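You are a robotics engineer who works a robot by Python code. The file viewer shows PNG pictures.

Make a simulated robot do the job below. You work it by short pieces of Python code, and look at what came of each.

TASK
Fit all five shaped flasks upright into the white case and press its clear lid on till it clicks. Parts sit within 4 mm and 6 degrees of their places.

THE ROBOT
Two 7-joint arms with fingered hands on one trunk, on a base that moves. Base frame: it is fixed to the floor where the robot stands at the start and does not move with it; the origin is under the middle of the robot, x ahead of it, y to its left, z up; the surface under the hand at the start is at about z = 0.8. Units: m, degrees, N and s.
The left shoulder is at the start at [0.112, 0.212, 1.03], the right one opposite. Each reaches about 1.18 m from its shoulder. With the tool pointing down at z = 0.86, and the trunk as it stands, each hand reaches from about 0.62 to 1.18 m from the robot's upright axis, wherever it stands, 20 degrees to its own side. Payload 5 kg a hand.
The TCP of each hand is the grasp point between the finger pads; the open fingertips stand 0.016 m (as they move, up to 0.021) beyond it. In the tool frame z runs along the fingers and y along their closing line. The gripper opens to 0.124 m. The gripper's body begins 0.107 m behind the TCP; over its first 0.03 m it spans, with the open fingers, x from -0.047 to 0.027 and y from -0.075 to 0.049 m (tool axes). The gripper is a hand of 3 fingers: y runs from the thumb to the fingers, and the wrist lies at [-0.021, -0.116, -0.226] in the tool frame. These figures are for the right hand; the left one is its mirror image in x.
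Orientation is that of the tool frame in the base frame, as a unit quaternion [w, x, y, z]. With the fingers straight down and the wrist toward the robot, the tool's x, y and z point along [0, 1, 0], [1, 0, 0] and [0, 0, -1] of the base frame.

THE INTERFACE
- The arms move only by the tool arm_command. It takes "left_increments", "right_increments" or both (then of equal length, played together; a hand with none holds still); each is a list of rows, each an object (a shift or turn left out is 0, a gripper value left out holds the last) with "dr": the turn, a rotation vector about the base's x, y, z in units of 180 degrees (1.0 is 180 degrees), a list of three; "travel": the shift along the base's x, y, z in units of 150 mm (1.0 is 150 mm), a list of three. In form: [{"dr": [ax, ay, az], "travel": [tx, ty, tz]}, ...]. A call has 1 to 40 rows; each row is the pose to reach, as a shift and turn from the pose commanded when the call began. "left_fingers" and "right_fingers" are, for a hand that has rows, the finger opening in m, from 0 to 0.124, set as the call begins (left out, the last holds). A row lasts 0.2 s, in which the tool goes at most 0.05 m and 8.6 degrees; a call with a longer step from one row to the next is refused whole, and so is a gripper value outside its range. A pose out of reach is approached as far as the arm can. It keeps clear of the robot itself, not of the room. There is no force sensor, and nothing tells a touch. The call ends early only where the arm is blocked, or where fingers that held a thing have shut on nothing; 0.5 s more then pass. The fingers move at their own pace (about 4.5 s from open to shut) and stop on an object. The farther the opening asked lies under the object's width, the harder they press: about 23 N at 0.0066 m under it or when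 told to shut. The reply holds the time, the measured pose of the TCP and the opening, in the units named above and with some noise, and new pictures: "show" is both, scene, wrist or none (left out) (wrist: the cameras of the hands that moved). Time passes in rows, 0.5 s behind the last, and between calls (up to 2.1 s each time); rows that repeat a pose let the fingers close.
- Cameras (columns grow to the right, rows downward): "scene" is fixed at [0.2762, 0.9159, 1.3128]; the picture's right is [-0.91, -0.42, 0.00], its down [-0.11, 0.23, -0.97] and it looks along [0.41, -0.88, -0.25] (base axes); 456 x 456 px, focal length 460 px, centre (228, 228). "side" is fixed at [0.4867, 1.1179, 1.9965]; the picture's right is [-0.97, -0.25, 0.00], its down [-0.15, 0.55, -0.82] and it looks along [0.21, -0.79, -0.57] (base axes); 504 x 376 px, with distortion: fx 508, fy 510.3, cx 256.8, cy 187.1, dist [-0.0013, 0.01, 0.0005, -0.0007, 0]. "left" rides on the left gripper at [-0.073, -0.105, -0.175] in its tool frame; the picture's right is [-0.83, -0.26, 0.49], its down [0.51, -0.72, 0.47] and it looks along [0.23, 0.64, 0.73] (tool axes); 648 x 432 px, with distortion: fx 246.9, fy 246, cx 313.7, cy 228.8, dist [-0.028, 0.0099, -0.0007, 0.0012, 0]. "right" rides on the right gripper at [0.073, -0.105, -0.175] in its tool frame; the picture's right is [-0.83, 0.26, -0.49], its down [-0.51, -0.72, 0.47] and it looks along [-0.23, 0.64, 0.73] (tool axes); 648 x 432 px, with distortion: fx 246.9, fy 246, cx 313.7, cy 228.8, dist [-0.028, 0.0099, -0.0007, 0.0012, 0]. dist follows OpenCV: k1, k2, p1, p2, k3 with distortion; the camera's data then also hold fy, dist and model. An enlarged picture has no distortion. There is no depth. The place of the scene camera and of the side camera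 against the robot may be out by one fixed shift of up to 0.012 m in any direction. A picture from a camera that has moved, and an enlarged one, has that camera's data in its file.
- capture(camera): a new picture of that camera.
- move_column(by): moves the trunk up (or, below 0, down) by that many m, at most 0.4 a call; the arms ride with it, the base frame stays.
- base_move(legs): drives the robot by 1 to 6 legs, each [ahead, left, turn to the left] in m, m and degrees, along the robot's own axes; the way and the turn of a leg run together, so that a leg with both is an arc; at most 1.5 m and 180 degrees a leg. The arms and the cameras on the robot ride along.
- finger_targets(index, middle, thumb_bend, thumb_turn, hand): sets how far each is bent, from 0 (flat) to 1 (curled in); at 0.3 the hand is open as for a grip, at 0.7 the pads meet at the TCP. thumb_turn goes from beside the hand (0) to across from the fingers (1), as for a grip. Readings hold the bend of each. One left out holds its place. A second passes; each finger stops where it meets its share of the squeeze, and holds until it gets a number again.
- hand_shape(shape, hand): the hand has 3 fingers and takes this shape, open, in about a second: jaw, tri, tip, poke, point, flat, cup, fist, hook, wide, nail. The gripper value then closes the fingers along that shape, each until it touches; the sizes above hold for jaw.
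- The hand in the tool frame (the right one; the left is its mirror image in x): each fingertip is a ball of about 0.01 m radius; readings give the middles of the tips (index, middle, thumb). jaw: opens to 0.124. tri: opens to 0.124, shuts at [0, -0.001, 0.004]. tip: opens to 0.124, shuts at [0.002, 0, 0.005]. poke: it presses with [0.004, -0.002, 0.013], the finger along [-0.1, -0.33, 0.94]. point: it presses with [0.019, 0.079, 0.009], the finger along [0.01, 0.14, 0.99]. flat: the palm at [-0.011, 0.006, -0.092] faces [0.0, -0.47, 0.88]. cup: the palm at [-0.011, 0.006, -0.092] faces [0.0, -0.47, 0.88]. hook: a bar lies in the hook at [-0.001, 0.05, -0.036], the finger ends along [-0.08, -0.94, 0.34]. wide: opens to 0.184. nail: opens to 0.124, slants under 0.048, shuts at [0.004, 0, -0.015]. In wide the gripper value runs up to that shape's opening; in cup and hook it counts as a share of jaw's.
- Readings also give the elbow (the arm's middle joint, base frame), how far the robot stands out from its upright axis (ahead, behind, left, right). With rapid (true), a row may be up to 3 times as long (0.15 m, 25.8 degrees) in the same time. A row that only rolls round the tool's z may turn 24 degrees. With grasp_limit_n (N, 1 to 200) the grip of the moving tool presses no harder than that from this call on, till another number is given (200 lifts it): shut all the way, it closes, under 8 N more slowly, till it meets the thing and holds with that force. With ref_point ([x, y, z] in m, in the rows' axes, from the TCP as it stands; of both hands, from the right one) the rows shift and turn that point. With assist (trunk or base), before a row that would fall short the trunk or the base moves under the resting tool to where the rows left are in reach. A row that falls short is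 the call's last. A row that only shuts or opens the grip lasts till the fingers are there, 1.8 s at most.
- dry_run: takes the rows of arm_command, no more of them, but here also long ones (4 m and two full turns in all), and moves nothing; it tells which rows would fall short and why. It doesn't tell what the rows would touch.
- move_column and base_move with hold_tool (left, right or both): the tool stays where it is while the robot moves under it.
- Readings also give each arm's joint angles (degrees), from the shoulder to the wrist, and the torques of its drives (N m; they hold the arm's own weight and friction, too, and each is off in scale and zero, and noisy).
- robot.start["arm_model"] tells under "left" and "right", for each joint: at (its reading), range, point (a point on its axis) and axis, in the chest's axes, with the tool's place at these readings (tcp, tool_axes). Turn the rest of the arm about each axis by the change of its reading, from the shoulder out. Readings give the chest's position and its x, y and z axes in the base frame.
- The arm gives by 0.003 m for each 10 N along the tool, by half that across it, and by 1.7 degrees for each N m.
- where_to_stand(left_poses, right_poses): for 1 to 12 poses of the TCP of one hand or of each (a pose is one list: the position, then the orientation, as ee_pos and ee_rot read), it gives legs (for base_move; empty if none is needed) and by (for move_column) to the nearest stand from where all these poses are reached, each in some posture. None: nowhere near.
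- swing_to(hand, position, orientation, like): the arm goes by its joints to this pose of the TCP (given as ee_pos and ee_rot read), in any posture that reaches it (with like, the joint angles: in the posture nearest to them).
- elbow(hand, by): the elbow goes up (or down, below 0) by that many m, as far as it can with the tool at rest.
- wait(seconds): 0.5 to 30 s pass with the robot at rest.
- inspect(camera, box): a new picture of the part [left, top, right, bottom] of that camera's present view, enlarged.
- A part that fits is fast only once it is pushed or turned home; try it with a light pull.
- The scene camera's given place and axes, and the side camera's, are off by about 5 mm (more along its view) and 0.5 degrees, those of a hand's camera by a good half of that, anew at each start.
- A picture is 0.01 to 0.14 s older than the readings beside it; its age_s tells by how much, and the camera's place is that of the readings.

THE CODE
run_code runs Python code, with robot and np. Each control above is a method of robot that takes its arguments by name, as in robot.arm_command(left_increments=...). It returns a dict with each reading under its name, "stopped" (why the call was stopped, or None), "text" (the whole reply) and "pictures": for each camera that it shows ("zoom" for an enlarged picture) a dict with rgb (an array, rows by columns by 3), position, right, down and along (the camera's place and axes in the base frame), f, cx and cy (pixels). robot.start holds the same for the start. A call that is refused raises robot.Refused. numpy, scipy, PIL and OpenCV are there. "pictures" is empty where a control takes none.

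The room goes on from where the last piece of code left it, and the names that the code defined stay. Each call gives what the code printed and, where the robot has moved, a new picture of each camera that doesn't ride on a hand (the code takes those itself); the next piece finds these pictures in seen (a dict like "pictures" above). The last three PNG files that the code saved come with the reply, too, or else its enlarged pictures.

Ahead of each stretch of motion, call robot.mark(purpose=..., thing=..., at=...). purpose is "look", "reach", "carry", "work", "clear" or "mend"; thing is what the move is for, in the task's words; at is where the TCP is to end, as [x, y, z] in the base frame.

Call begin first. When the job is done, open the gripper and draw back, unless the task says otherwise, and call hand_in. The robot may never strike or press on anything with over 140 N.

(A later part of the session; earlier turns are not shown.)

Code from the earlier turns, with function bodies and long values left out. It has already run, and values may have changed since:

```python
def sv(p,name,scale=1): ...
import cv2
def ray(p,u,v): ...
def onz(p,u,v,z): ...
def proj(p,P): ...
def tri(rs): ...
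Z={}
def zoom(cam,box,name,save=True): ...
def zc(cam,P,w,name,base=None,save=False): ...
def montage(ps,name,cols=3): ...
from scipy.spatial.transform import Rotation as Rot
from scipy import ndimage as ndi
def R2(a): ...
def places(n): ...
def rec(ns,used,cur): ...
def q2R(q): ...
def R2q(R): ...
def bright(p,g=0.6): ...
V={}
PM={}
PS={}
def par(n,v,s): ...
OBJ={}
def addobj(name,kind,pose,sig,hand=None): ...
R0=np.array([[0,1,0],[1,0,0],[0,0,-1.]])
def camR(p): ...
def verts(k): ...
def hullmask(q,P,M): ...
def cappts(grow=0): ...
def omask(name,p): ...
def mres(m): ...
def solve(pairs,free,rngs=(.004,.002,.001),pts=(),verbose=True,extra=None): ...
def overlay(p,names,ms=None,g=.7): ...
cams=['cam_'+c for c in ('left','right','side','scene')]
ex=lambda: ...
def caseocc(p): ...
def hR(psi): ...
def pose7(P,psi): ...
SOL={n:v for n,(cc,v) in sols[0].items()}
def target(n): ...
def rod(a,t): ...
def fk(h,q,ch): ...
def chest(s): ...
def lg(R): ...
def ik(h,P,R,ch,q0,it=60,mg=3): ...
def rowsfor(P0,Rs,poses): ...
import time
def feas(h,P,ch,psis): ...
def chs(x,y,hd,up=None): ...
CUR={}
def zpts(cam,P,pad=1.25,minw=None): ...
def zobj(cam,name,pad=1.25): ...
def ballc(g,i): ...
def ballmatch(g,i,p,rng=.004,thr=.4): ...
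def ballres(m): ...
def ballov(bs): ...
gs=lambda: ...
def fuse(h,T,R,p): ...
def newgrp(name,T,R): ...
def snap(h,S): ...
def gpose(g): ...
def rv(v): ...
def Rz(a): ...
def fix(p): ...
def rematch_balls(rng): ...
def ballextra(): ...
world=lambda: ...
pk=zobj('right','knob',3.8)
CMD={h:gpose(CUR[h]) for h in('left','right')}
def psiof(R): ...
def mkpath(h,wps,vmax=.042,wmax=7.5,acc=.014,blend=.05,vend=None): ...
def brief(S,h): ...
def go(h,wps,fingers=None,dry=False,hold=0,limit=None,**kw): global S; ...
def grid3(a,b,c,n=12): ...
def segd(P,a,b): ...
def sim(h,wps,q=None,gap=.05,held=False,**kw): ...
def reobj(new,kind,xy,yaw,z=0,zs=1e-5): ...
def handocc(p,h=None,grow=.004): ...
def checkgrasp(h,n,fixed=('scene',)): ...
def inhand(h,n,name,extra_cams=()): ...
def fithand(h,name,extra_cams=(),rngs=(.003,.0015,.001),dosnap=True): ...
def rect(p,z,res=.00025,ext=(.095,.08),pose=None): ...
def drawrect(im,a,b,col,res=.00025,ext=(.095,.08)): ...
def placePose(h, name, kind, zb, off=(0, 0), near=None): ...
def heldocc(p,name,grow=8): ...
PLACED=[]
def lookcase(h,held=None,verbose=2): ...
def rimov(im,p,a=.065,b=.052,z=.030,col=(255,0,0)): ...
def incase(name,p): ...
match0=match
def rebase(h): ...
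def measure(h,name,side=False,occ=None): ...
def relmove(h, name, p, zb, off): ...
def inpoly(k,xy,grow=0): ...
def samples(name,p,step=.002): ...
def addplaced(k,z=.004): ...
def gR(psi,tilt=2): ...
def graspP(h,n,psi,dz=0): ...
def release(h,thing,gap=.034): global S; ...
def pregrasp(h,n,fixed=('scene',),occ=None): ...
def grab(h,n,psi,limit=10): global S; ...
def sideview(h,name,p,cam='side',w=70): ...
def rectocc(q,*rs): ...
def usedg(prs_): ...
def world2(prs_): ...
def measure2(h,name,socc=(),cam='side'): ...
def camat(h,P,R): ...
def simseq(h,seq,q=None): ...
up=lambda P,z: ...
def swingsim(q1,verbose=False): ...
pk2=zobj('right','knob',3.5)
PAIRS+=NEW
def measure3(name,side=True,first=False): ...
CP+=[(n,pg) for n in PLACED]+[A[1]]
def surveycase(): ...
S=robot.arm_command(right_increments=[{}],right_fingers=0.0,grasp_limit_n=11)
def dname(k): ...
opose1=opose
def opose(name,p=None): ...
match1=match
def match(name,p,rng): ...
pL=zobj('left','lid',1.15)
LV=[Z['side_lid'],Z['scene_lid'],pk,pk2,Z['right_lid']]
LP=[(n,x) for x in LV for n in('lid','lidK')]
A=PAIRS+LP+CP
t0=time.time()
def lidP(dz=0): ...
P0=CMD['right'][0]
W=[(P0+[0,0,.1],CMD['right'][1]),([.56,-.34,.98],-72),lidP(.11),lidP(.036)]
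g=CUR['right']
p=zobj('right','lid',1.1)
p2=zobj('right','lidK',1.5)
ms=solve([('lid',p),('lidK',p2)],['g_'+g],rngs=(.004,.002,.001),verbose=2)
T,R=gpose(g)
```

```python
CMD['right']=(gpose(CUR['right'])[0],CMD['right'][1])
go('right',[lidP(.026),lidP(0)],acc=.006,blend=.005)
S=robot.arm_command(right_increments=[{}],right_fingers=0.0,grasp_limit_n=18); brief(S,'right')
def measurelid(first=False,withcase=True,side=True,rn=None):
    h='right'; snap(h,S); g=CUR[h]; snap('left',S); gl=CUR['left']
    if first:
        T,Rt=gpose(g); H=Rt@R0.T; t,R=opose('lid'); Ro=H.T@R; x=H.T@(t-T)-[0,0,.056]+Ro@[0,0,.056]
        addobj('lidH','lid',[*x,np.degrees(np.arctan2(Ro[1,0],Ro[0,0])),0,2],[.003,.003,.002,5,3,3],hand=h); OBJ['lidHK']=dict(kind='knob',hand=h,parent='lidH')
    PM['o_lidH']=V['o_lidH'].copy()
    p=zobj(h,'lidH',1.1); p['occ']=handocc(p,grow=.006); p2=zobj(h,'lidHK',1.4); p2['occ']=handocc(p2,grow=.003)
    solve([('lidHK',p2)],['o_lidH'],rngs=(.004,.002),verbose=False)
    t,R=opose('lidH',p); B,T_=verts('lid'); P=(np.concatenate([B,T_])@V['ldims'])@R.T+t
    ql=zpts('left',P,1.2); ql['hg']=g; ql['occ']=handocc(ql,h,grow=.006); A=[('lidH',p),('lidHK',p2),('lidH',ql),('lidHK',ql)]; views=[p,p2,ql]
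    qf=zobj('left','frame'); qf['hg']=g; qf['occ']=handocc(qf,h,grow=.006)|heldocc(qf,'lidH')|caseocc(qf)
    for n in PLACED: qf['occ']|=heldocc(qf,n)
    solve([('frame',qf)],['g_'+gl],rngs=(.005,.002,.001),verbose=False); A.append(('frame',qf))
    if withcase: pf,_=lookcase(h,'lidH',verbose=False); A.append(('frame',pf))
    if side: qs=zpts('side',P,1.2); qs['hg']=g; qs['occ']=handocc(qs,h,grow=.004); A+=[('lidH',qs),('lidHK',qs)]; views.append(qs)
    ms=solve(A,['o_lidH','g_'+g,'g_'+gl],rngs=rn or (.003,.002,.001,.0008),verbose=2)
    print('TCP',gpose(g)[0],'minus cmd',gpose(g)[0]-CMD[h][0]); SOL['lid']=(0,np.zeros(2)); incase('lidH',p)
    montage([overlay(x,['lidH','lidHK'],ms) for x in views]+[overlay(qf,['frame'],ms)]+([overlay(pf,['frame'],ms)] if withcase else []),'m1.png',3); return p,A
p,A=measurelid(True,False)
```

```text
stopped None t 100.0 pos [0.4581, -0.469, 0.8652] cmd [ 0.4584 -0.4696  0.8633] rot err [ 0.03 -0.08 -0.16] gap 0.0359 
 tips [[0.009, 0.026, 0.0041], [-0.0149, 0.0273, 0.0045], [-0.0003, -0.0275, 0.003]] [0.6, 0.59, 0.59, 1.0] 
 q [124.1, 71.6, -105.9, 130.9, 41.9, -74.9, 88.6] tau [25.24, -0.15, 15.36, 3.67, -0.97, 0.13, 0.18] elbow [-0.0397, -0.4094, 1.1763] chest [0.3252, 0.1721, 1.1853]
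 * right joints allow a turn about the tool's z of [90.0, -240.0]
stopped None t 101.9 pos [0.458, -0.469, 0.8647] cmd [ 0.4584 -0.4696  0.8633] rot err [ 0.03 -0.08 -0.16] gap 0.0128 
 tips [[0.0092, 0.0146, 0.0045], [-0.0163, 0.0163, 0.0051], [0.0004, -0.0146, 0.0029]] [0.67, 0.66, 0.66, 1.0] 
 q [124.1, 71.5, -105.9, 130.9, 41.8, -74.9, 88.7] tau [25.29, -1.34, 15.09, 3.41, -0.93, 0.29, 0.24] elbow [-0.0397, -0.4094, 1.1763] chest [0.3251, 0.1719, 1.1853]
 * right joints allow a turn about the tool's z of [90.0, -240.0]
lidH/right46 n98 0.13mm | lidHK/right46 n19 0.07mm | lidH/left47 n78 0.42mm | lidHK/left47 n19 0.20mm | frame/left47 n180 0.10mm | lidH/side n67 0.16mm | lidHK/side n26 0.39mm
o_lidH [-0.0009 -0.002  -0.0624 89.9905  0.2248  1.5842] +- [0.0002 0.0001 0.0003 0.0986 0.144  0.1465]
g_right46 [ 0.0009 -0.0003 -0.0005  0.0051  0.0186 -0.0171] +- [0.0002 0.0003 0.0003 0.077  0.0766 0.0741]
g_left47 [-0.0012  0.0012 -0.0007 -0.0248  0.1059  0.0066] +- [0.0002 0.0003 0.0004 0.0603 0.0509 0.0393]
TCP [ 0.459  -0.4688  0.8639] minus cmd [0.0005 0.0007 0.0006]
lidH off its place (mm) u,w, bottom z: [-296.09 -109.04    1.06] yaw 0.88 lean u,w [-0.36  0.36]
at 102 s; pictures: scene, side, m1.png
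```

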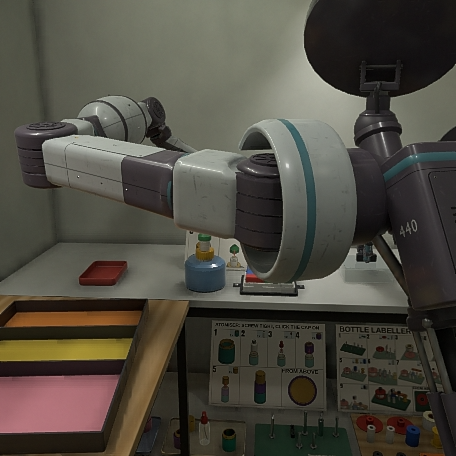

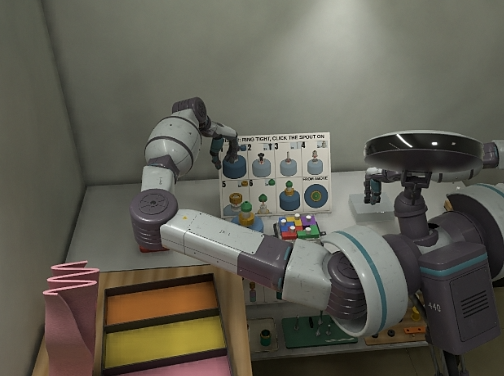

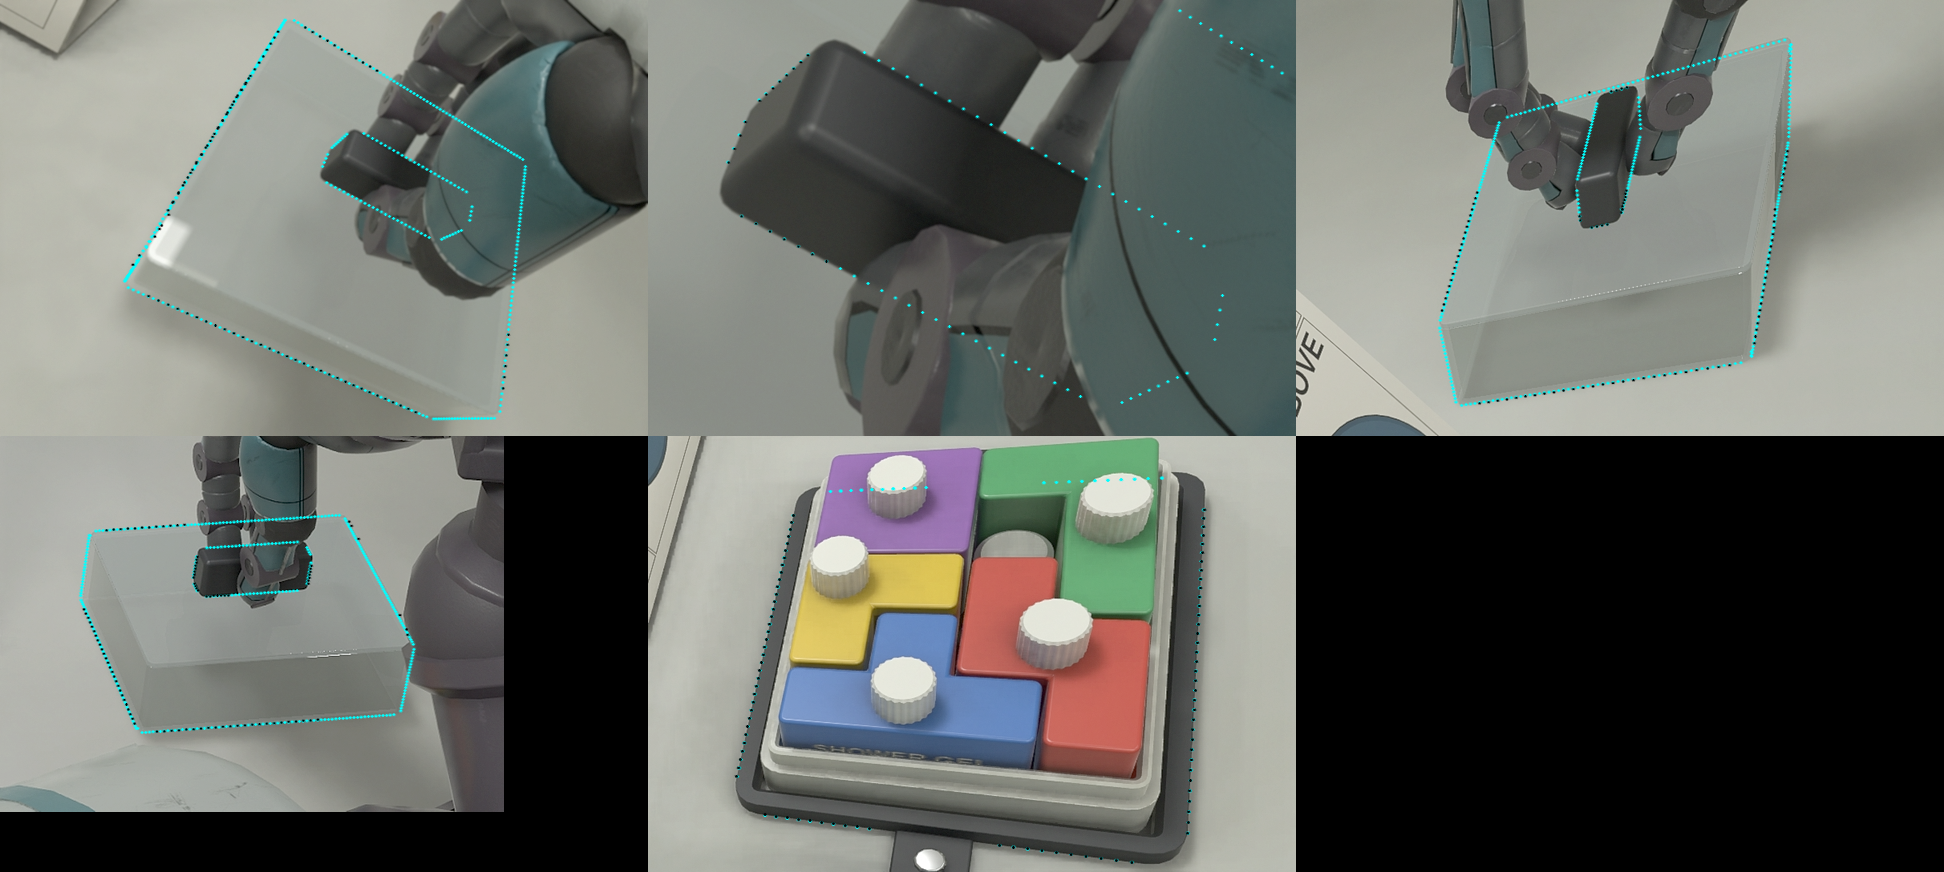

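```python
P,R=placePose('right','lidH','lid',.06); P0=CMD['right'][0]; print(P,psiof(R))
W=[(P0+[0,0,.1],CMD['right'][1]),([.53,-.36,.98],R),(P+[0,0,.06],R),(P,R)]
sim('right',W,gap=.02,blend=.04)
robot.mark(purpose='carry',thing='clear lid',at=(P-[0,0,.03]).tolist())
go('right',W,blend=.04,vmax=.035,acc=.01)
p,A=measurelid()
```

```text
[ 0.6989 -0.2636  0.9228] -69.55950430026277
sim: bad 0 min elbow z 1.177 end elbow [ 0.3037 -0.4402  1.2123] q [ 127.   29. -100.  124.   55.  -98.  115.] {'card': (0.116, 'fing'), 'mister': (0.109, 'tip'), 'cloth': (0.601, 'cam')}
stopped None t 105.6 pos [0.6976, -0.2632, 0.9242] cmd [ 0.6989 -0.2636  0.9228] rot err [ 0.12 -0.04 -0.15] gap 0.0126 
 tips [[0.009, 0.016, 0.0048], [-0.016, 0.0158, 0.0036], [0.0004, -0.0146, 0.0029]] [0.67, 0.66, 0.66, 1.0] 
 q [127.0, 29.7, -99.5, 124.4, 55.3, -98.4, 114.6] tau [37.38, 0.2, 15.15, 1.07, -0.99, -0.27, 0.18] elbow [0.303, -0.4414, 1.2114] chest [0.3252, 0.1721, 1.1861]
 * right joints allow a turn about the tool's z of [60.0, -270.0]
lidH/right48 n97 0.13mm | lidHK/right48 n19 0.02mm | lidH/left49 n78 0.24mm | lidHK/left49 n33 0.22mm | frame/left49 n72 0.11mm | frame/right48 n106 0.12mm | lidH/side n98 0.26mm | lidHK/side n37 0.13mm
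o_lidH [-0.0003 -0.0023 -0.0633 89.4664 -0.1126  1.7323] +- [0.0001 0.0001 0.0003 0.0952 0.1099 0.1526]
g_right48 [-0.0001 -0.0006  0.001   0.1025  0.062  -0.0211] +- [0.0001 0.0002 0.0003 0.0672 0.0569 0.0534]
g_left49 [-0.0016  0.0012  0.0001 -0.018  -0.0053 -0.0426] +- [0.0003 0.0004 0.0004 0.0601 0.062  0.0616]
TCP [ 0.6976 -0.2636  0.9251] minus cmd [-0.0012 -0.0001  0.0022]
lidH off its place (mm) u,w, bottom z: [-1.82  0.22 61.36] yaw -0.71 lean u,w [ 0.26 -0.41]
at 106 s; pictures: scene, side, m1.png
```

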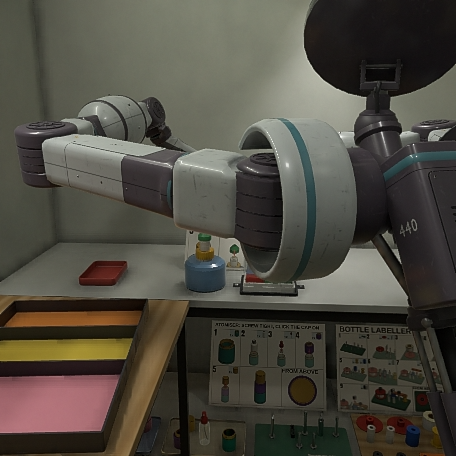

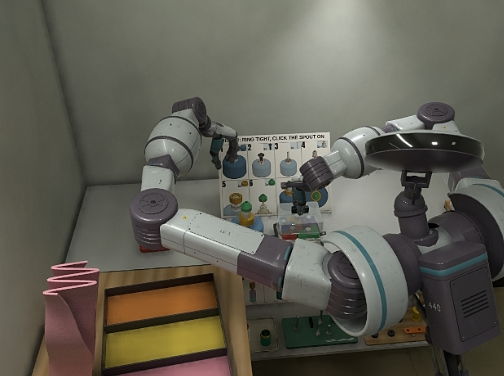

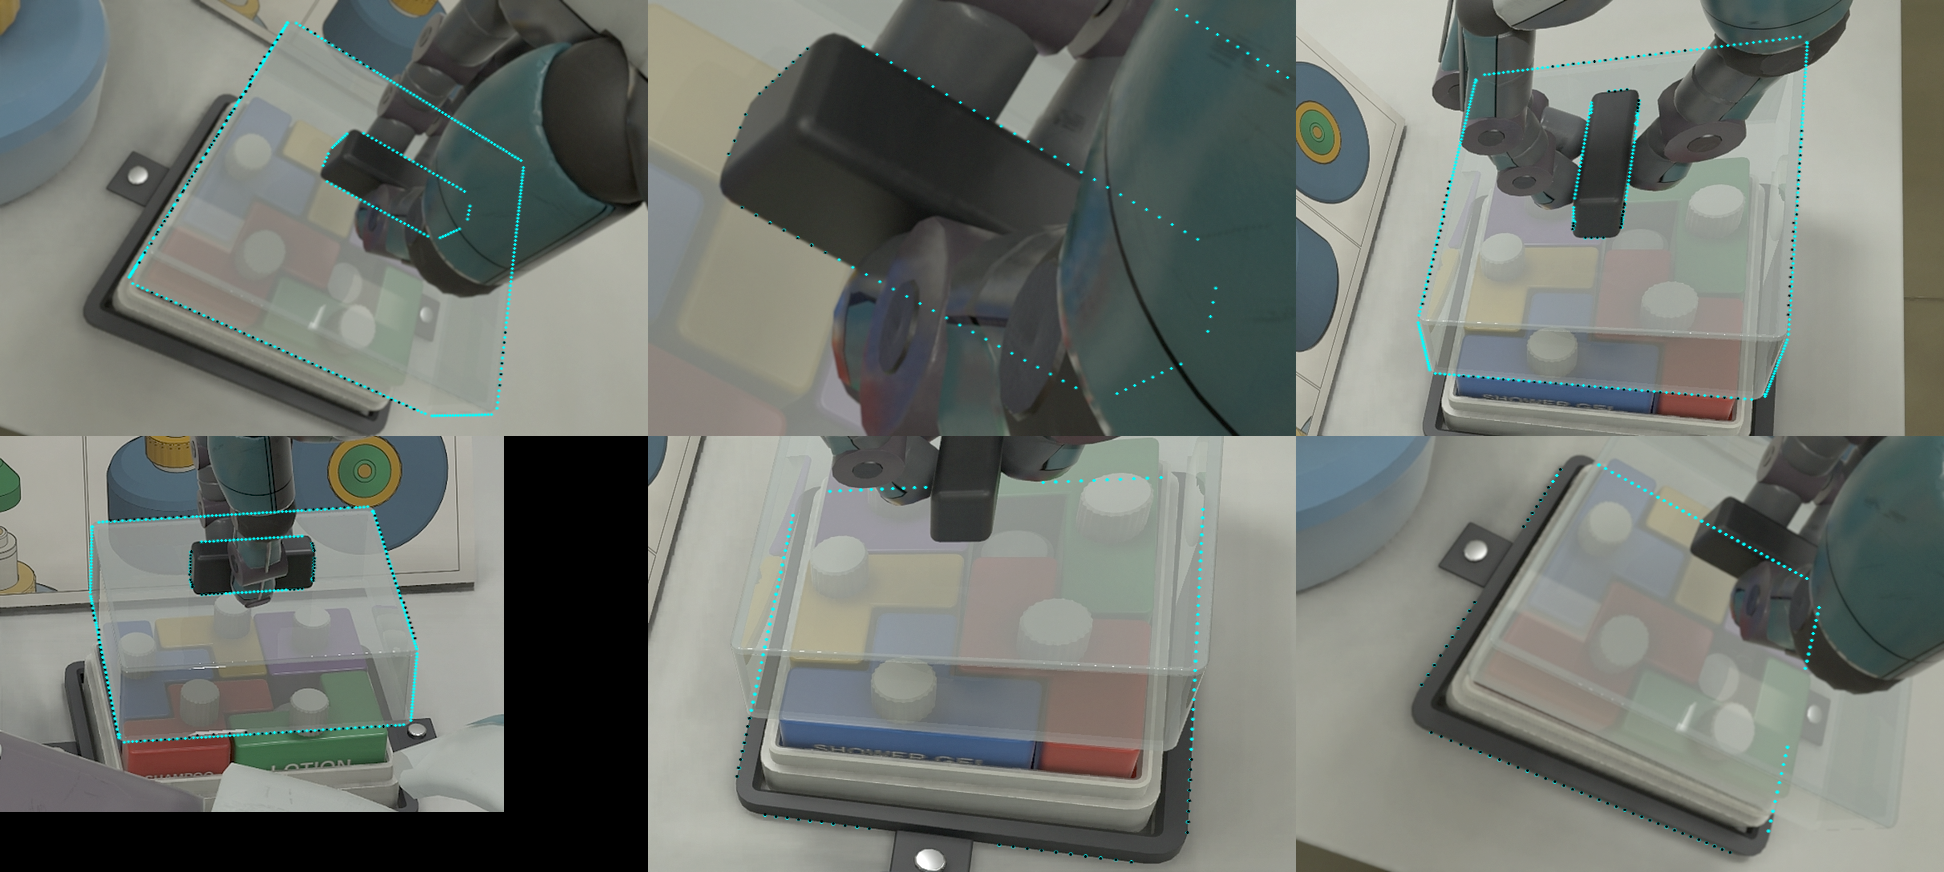

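```python
tf,Rf=opose('frame')
def frontview(cam='scene',w=.059,res=.0002):
    q=zpts(cam,np.array([[-.08,w,0],[.08,w,.04]])@Rf.T+tf,1.02)
    u=np.arange(.085,-.085,-res); z=np.arange(.05,-.002,-res); U,Zz=np.meshgrid(u,z); uv=proj(fix(q),np.c_[U.ravel(),np.full(U.size,w),Zz.ravel()]@Rf.T+tf).reshape(*U.shape,2).astype(np.float32)
    im=cv2.remap(bright(q,.7),uv[...,0],uv[...,1],cv2.INTER_CUBIC)
    for k in range(0,50,5):
        y=int(round((.05-k/1000)/res)); cv2.line(im,(0,y),(25,y),(255,0,0),1); cv2.putText(im,str(k),(27,y+4),0,.4,(255,0,0),1); cv2.line(im,(im.shape[1]-25,y),(im.shape[1],y),(255,0,0),1)
    return im
ref0=frontview()
W=[relmove('right','lidH',p,.053,(0,0)),relmove('right','lidH',p,.0345,(0,0))]
go('right',W,acc=.003,vmax=.008,wmax=3,blend=.002)
p,A=measurelid()
montage([ref0,frontview()],'m2.png',1)
```

```text
stopped None t 107.1 pos [0.7003, -0.2614, 0.8978] cmd [ 0.7002 -0.2628  0.896 ] rot err [-0.05  0.29  0.06] gap 0.0117 
 tips [[0.009, 0.0153, 0.0038], [-0.0144, 0.0158, 0.0048], [0.0004, -0.0146, 0.0029]] [0.67, 0.66, 0.67, 1.0] 
 q [124.8, 29.2, -101.0, 124.1, 51.8, -97.5, 114.9] tau [38.19, 0.23, 15.6, 2.09, -1.09, -0.29, 0.13] elbow [0.3052, -0.4421, 1.1907] chest [0.3252, 0.1721, 1.1861]
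 * right joints allow a turn about the tool's z of [60.0, -270.0]
lidH/right50 n96 0.17mm | lidHK/right50 n19 0.16mm | lidH/left51 n78 0.15mm | lidHK/left51 n40 0.17mm | frame/left51 n62 0.14mm | frame/right50 n110 0.11mm | lidH/side n55 0.23mm | lidHK/side n36 0.15mm
o_lidH [-0.0002 -0.0022 -0.0631 89.736   0.269   0.9495] +- [0.0002 0.0001 0.0003 0.0977 0.1215 0.1799]
g_right50 [ 0.0005 -0.0005 -0.0002  0.0724 -0.0173  0.0032] +- [0.0001 0.0001 0.0003 0.0751 0.0662 0.0532]
g_left51 [-0.0013  0.0011  0.      0.009   0.0176 -0.0453] +- [0.0003 0.0004 0.0004 0.0647 0.0639 0.062 ]
TCP [ 0.7003 -0.2617  0.8981] minus cmd [0.0001 0.001  0.0021]
lidH off its place (mm) u,w, bottom z: [ 1.93 -0.45 34.47] yaw 0.53 lean u,w [-0.18  0.9 ]
at 107 s; pictures: scene, side, m1.png, m2.png
```

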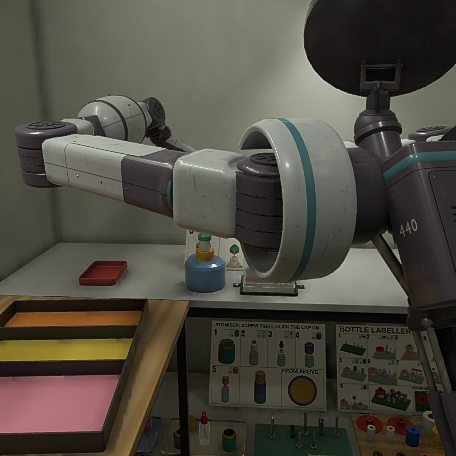

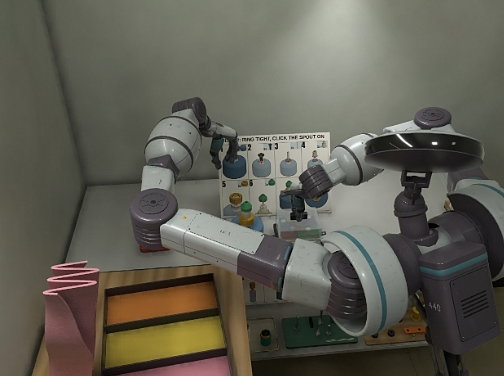

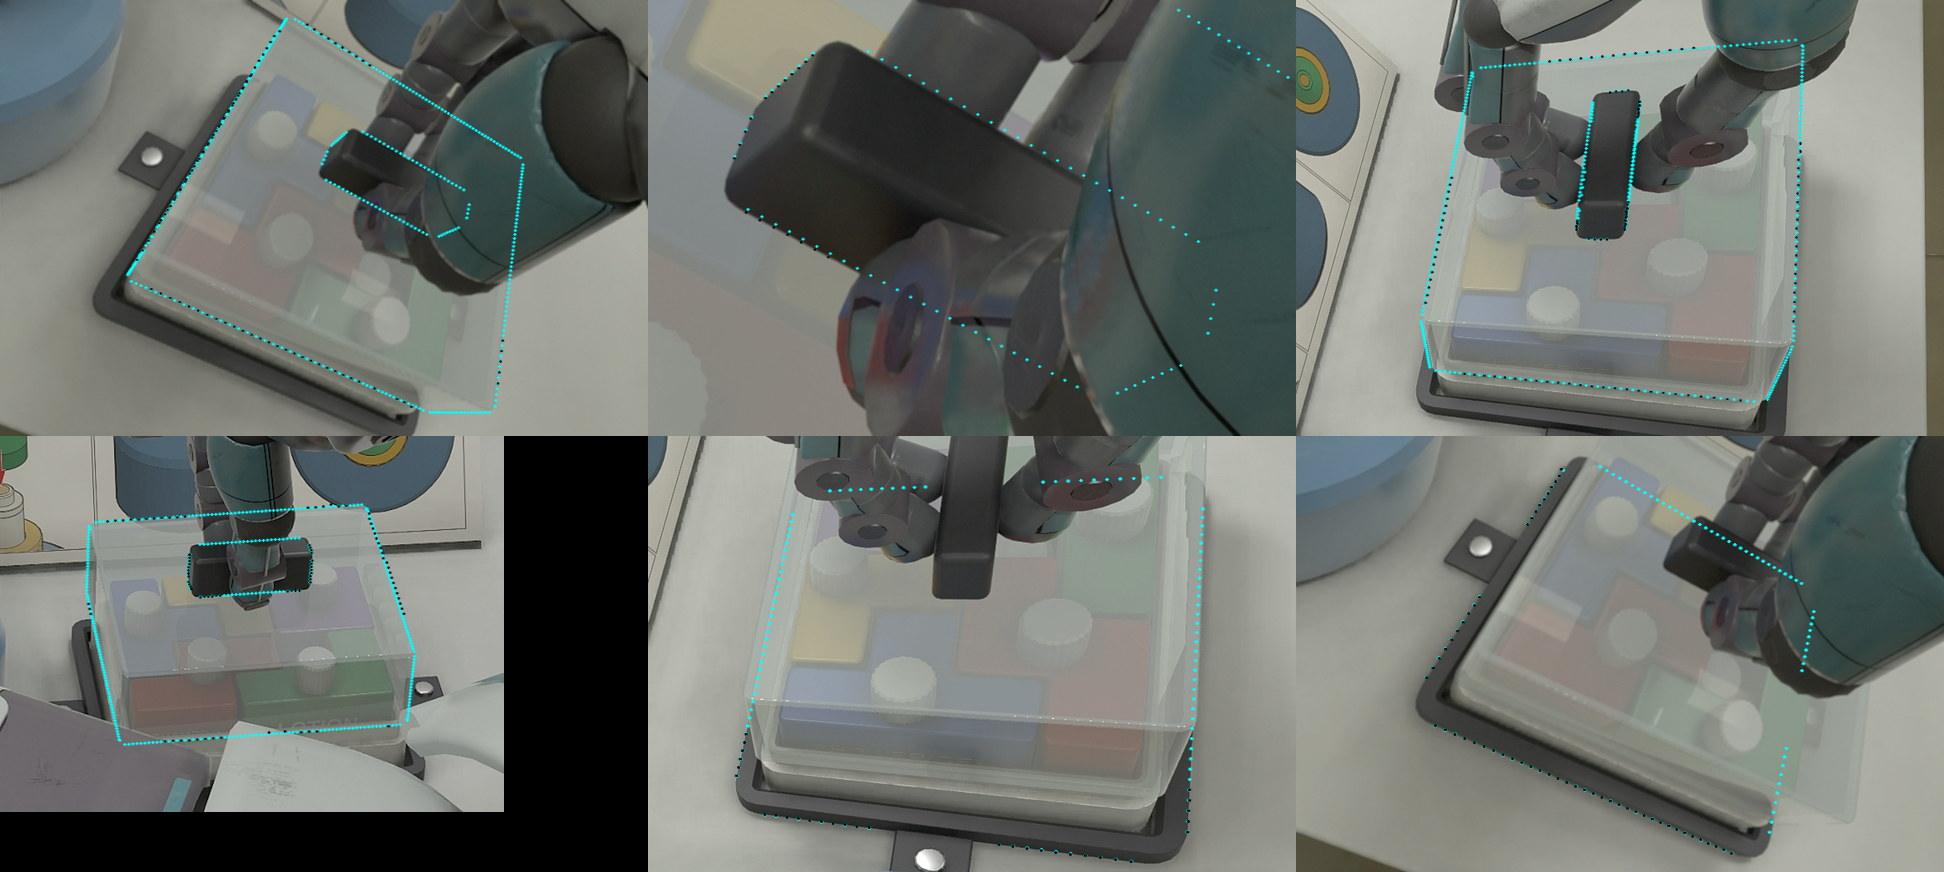

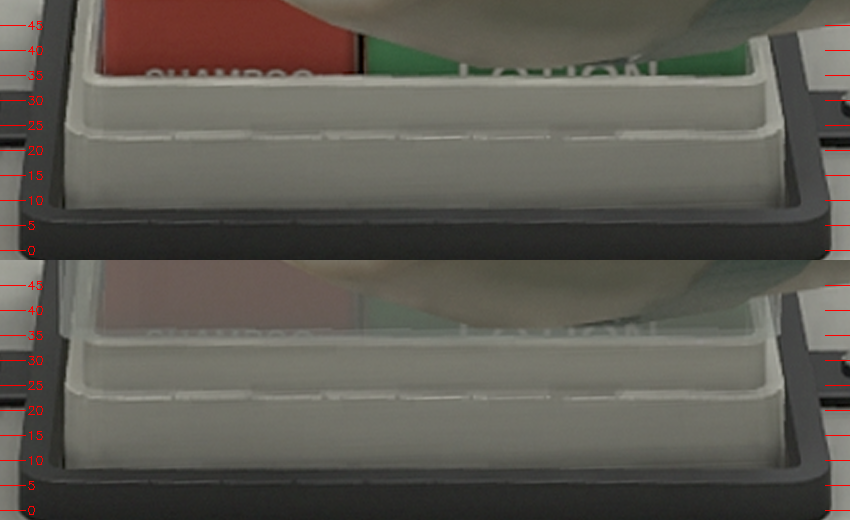

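```python
go('right',[relmove('right','lidH',p,.0328,(.0003,0))],acc=.001,vmax=.004,wmax=3)
p,A=measurelid(); montage([frontview()],'m2.png',1)
```

```text
stopped None t 108.0 pos [0.6991, -0.2632, 0.8963] cmd [ 0.6991 -0.2638  0.8943] rot err [ 0.08 -0.03  0.11] gap 0.0117 
 tips [[0.009, 0.0153, 0.0038], [-0.0144, 0.0158, 0.0048], [0.0004, -0.0146, 0.0029]] [0.67, 0.66, 0.67, 1.0] 
 q [124.5, 29.5, -100.7, 123.7, 52.7, -97.3, 114.7] tau [37.35, -0.03, 15.82, 1.78, -0.95, -0.32, 0.12] elbow [0.3026, -0.4409, 1.1898] chest [0.325, 0.172, 1.1861]
 * right joints allow a turn about the tool's z of [60.0, -270.0]
lidH/right52 n93 0.41mm | lidHK/right52 n19 0.10mm | lidH/left53 n77 0.31mm | lidHK/left53 n32 0.12mm | frame/left53 n66 0.18mm | frame/right52 n106 0.12mm | lidH/side n78 0.64mm | lidHK/side n37 0.12mm
o_lidH [-0.0005 -0.0022 -0.0635 89.5049  0.2904  2.0384] +- [0.0002 0.0001 0.0003 0.1132 0.1317 0.1798]
g_right52 [-0.0002 -0.      0.0005  0.1229  0.0209 -0.0346] +- [0.0001 0.0001 0.0003 0.0729 0.0653 0.0547]
g_left53 [-0.0014  0.0013  0.0002 -0.0179  0.0099 -0.0545] +- [0.0003 0.0004 0.0004 0.0652 0.0642 0.0625]
TCP [ 0.6994 -0.2627  0.8968] minus cmd [0.0004 0.0011 0.0025]
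lidH off its place (mm) u,w, bottom z: [ 0.78  1.4  32.84] yaw -0.20 lean u,w [-0.19 -1.21]
at 108 s; pictures: scene, side, m1.png, m2.png
```

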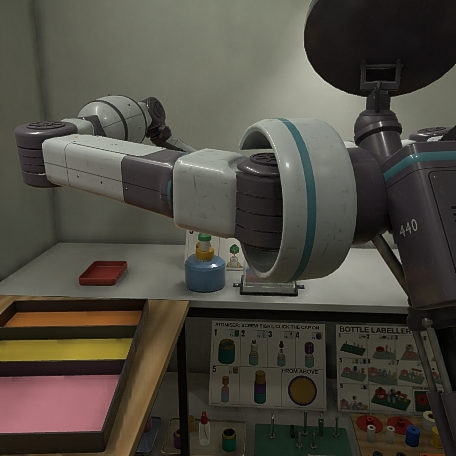

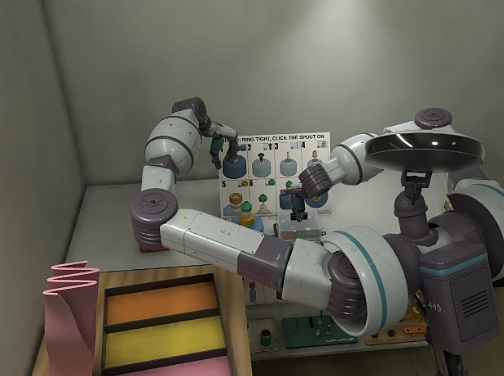

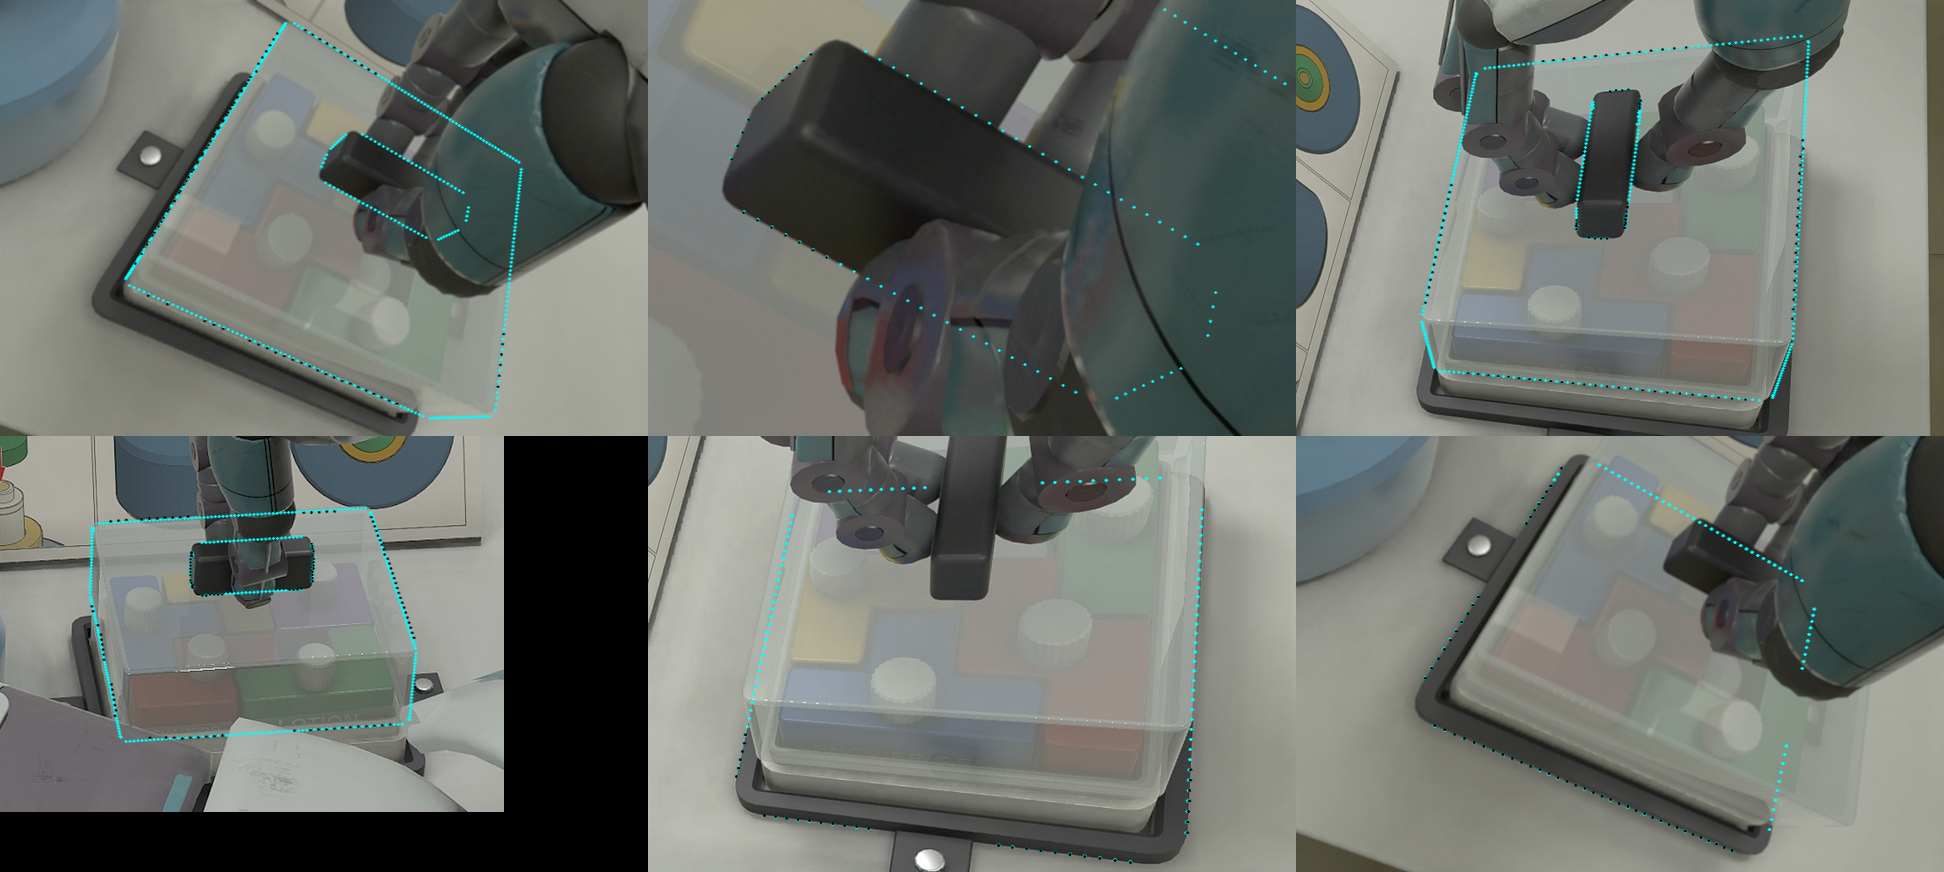

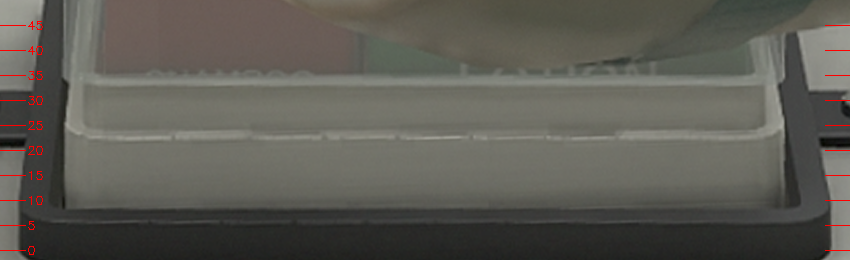

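```python
g=CUR['right']
def cz(cam,L,w):
    q=zpts(cam,np.array(L)@Rf.T+tf,minw=w); q['hg']=CUR['right']; q['occ']=handocc(q,'right',grow=.004); return q
CZ=[cz('left',[.072,-.059,.055],70),cz('left',[.072,.059,.055],80),cz('right',[.07,.055,.05],130),cz('right',[.07,-.055,.06],120),cz('left',[0,0,.09],80),cz('side',[0,0,.09],50)]
def enh(q):
    a=np.array(q['rgb'],float); lo,hi=np.percentile(a,[15,99.7]); return (np.clip((a-lo)/(hi-lo),0,1)*255).astype(np.uint8)
B=[x for x in A if x[0] in('lidHK','frame')]+[('lidHK',CZ[4]),('lidHK',CZ[5])]
for q in (CZ[4],): q['occ']=handocc(q,'right',grow=-.001)
ms=solve(B,['o_lidH','g_'+g,'g_'+CUR['left']],rngs=(.001,.0007),verbose=2); incase('lidH',p)
def wire(q):
    im=np.ascontiguousarray(enh(q)); t,R=opose('lidH',q); P=[[x,s*.059,z] for x in np.linspace(-.068,.068,18) for s in(-1,1) for z in(0,.047)]+[[s*.072,y,z] for y in np.linspace(-.055,.055,15) for s in(-1,1) for z in(0,.047)]
    for u in proj(fix(q),np.array(P)@R.T+t): cv2.circle(im,tuple(np.round(u*16).astype(int).tolist()),16,(255,0,0),-1,cv2.LINE_AA,4)
    return im
montage([wire(q) for q in CZ[:4]]+[overlay(q,['lidHK'],ms) for q in CZ[4:]],'m1.png',3)
```

```text
lidHK/right52 n19 0.04mm | lidHK/left53 n36 0.18mm | frame/left53 n66 0.10mm | frame/right52 n106 0.12mm | lidHK/side n37 0.13mm | lidHK/left53 n70 0.11mm | lidHK/side n36 0.09mm
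o_lidH [ 0.0002 -0.0025 -0.0646 89.9439  0.1384  1.0414] +- [0.0002 0.0001 0.0004 0.1535 0.3602 0.4086]
g_right52 [-0.0001  0.0002  0.0009  0.0538  0.015  -0.0233] +- [0.0001 0.0002 0.0004 0.0752 0.0633 0.0555]
g_left53 [-0.0012  0.0009 -0.0001  0.0447  0.0491 -0.0146] +- [0.0004 0.0004 0.0004 0.0666 0.0662 0.0649]
lidH off its place (mm) u,w, bottom z: [ 0.45 -0.1  32.26] yaw 0.25 lean u,w [-0.02 -0.15]
at 108 s; pictures: m1.png
```

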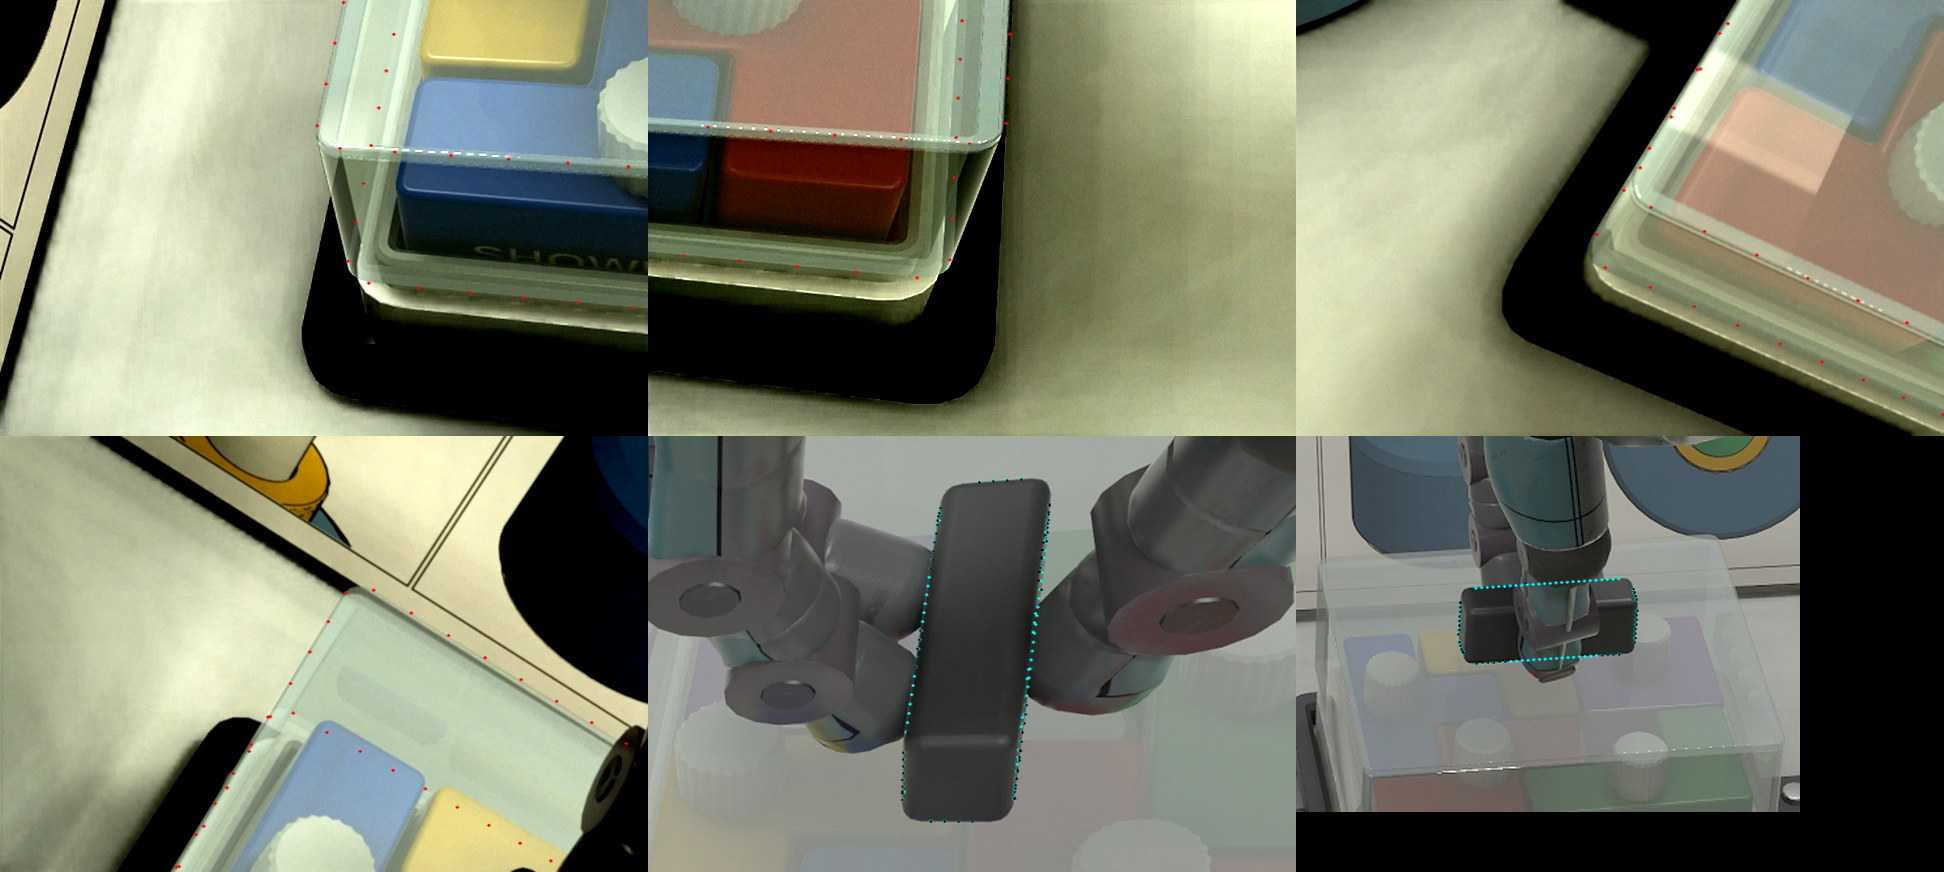

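```python
Pn,Rn=relmove('right','lidH',p,.0228,(.0002,0)); Rn=Rot.from_matrix([Rn,CMD['right'][1]]).mean().as_matrix()
robot.mark(purpose='work',thing='clear lid',at=(Pn-[0,0,.008]).tolist())
TAU=[(np.array(S['right_joint angles']),np.array(S['right_joint torques']))]
go('right',[(Pn,Rn)],acc=.0015,vmax=.003,wmax=3)
def force():
    q=np.array(S['right_joint angles']); P,R,ps,ax=fk('right',q,chest(S)); J=np.cross(ax,P-ps); dt=np.array(S['right_joint torques'])-TAU[0][1]; w=1/np.array([1.5,1.5,1,1,.3,.3,.2])
    print('force of the hand on things (rough)',np.linalg.lstsq(J*w[:,None],dt*w,rcond=None)[0].round(1))
def knobfit():
    h='right'; snap(h,S); g=CUR[h]; snap('left',S); gl=CUR['left']; PM['o_lidH']=V['o_lidH'].copy(); PS['o_lidH'][:]=[.003,.003,.004,3,2,2]
    p2=zobj(h,'lidHK',1.4); p2['occ']=handocc(p2,grow=.003); t,_=opose('lidHK',p2); L=Rf.T@(t-tf)+[0,0,.012]
    a=cz('left',L,80); a['occ']=handocc(a,h,grow=-.001); b=cz('side',L,50); K=[('lidHK',x) for x in(p2,a,b)]
    qf=zobj('left','frame'); qf['hg']=g; qf['occ']=handocc(qf,h,grow=.006)|heldocc(qf,'lidH')|caseocc(qf)
    solve([('frame',qf)],['g_'+gl],rngs=(.005,.002,.001),verbose=False); pf,_=lookcase(h,'lidH',verbose=False)
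    ms=solve(K+[('frame',qf),('frame',pf)],['o_lidH','g_'+g,'g_'+gl],rngs=(.005,.003,.0015,.0007),verbose=1)
    print('TCP',gpose(g)[0],'minus cmd',gpose(g)[0]-CMD[h][0]); incase('lidH',p2); force()
    montage([overlay(x,['lidHK'],ms) for x in(p2,a,b)]+[overlay(qf,['lidH']),overlay(pf,['lidH'])],'m1.png',3); montage([frontview()],'m2.png',1); return p2
p=knobfit()
```

```text
stopped None t 109.3 pos [0.6989, -0.2637, 0.8871] cmd [ 0.6988 -0.2637  0.8849] rot err [ 0.15 -0.01  0.24] gap 0.0117 
 tips [[0.009, 0.0153, 0.0038], [-0.0144, 0.0158, 0.0048], [0.0004, -0.0146, 0.0029]] [0.67, 0.66, 0.67, 1.0] 
 q [124.2, 29.4, -101.6, 123.7, 51.9, -96.7, 115.3] tau [36.9, 0.59, 14.25, 2.03, -0.56, -0.48, 0.11] elbow [0.3033, -0.4403, 1.1881] chest [0.3241, 0.1716, 1.1859]
 * right joints allow a turn about the tool's z of [60.0, -270.0]
lidHK/right54 n19 0.05mm | lidHK/left55 n81 0.05mm | lidHK/side n36 0.16mm | frame/left55 n68 0.11mm | frame/right54 n110 0.01mm
o_lidH [ 0.0001 -0.0025 -0.0643 89.8548 -0.2823  0.5083] +- [0.0002 0.0001 0.0004 0.1272 0.4275 0.2867]
TCP [ 0.6986 -0.2625  0.8882] minus cmd [-0.0002  0.0012  0.0033]
lidH off its place (mm) u,w, bottom z: [-0.73 -0.31 23.5 ] yaw 0.13 lean u,w [0.33 0.47]
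force of the hand on things (rough) [-1.2 -0.3 -1.8]
at 109 s; pictures: scene, side, m1.png, m2.png
```

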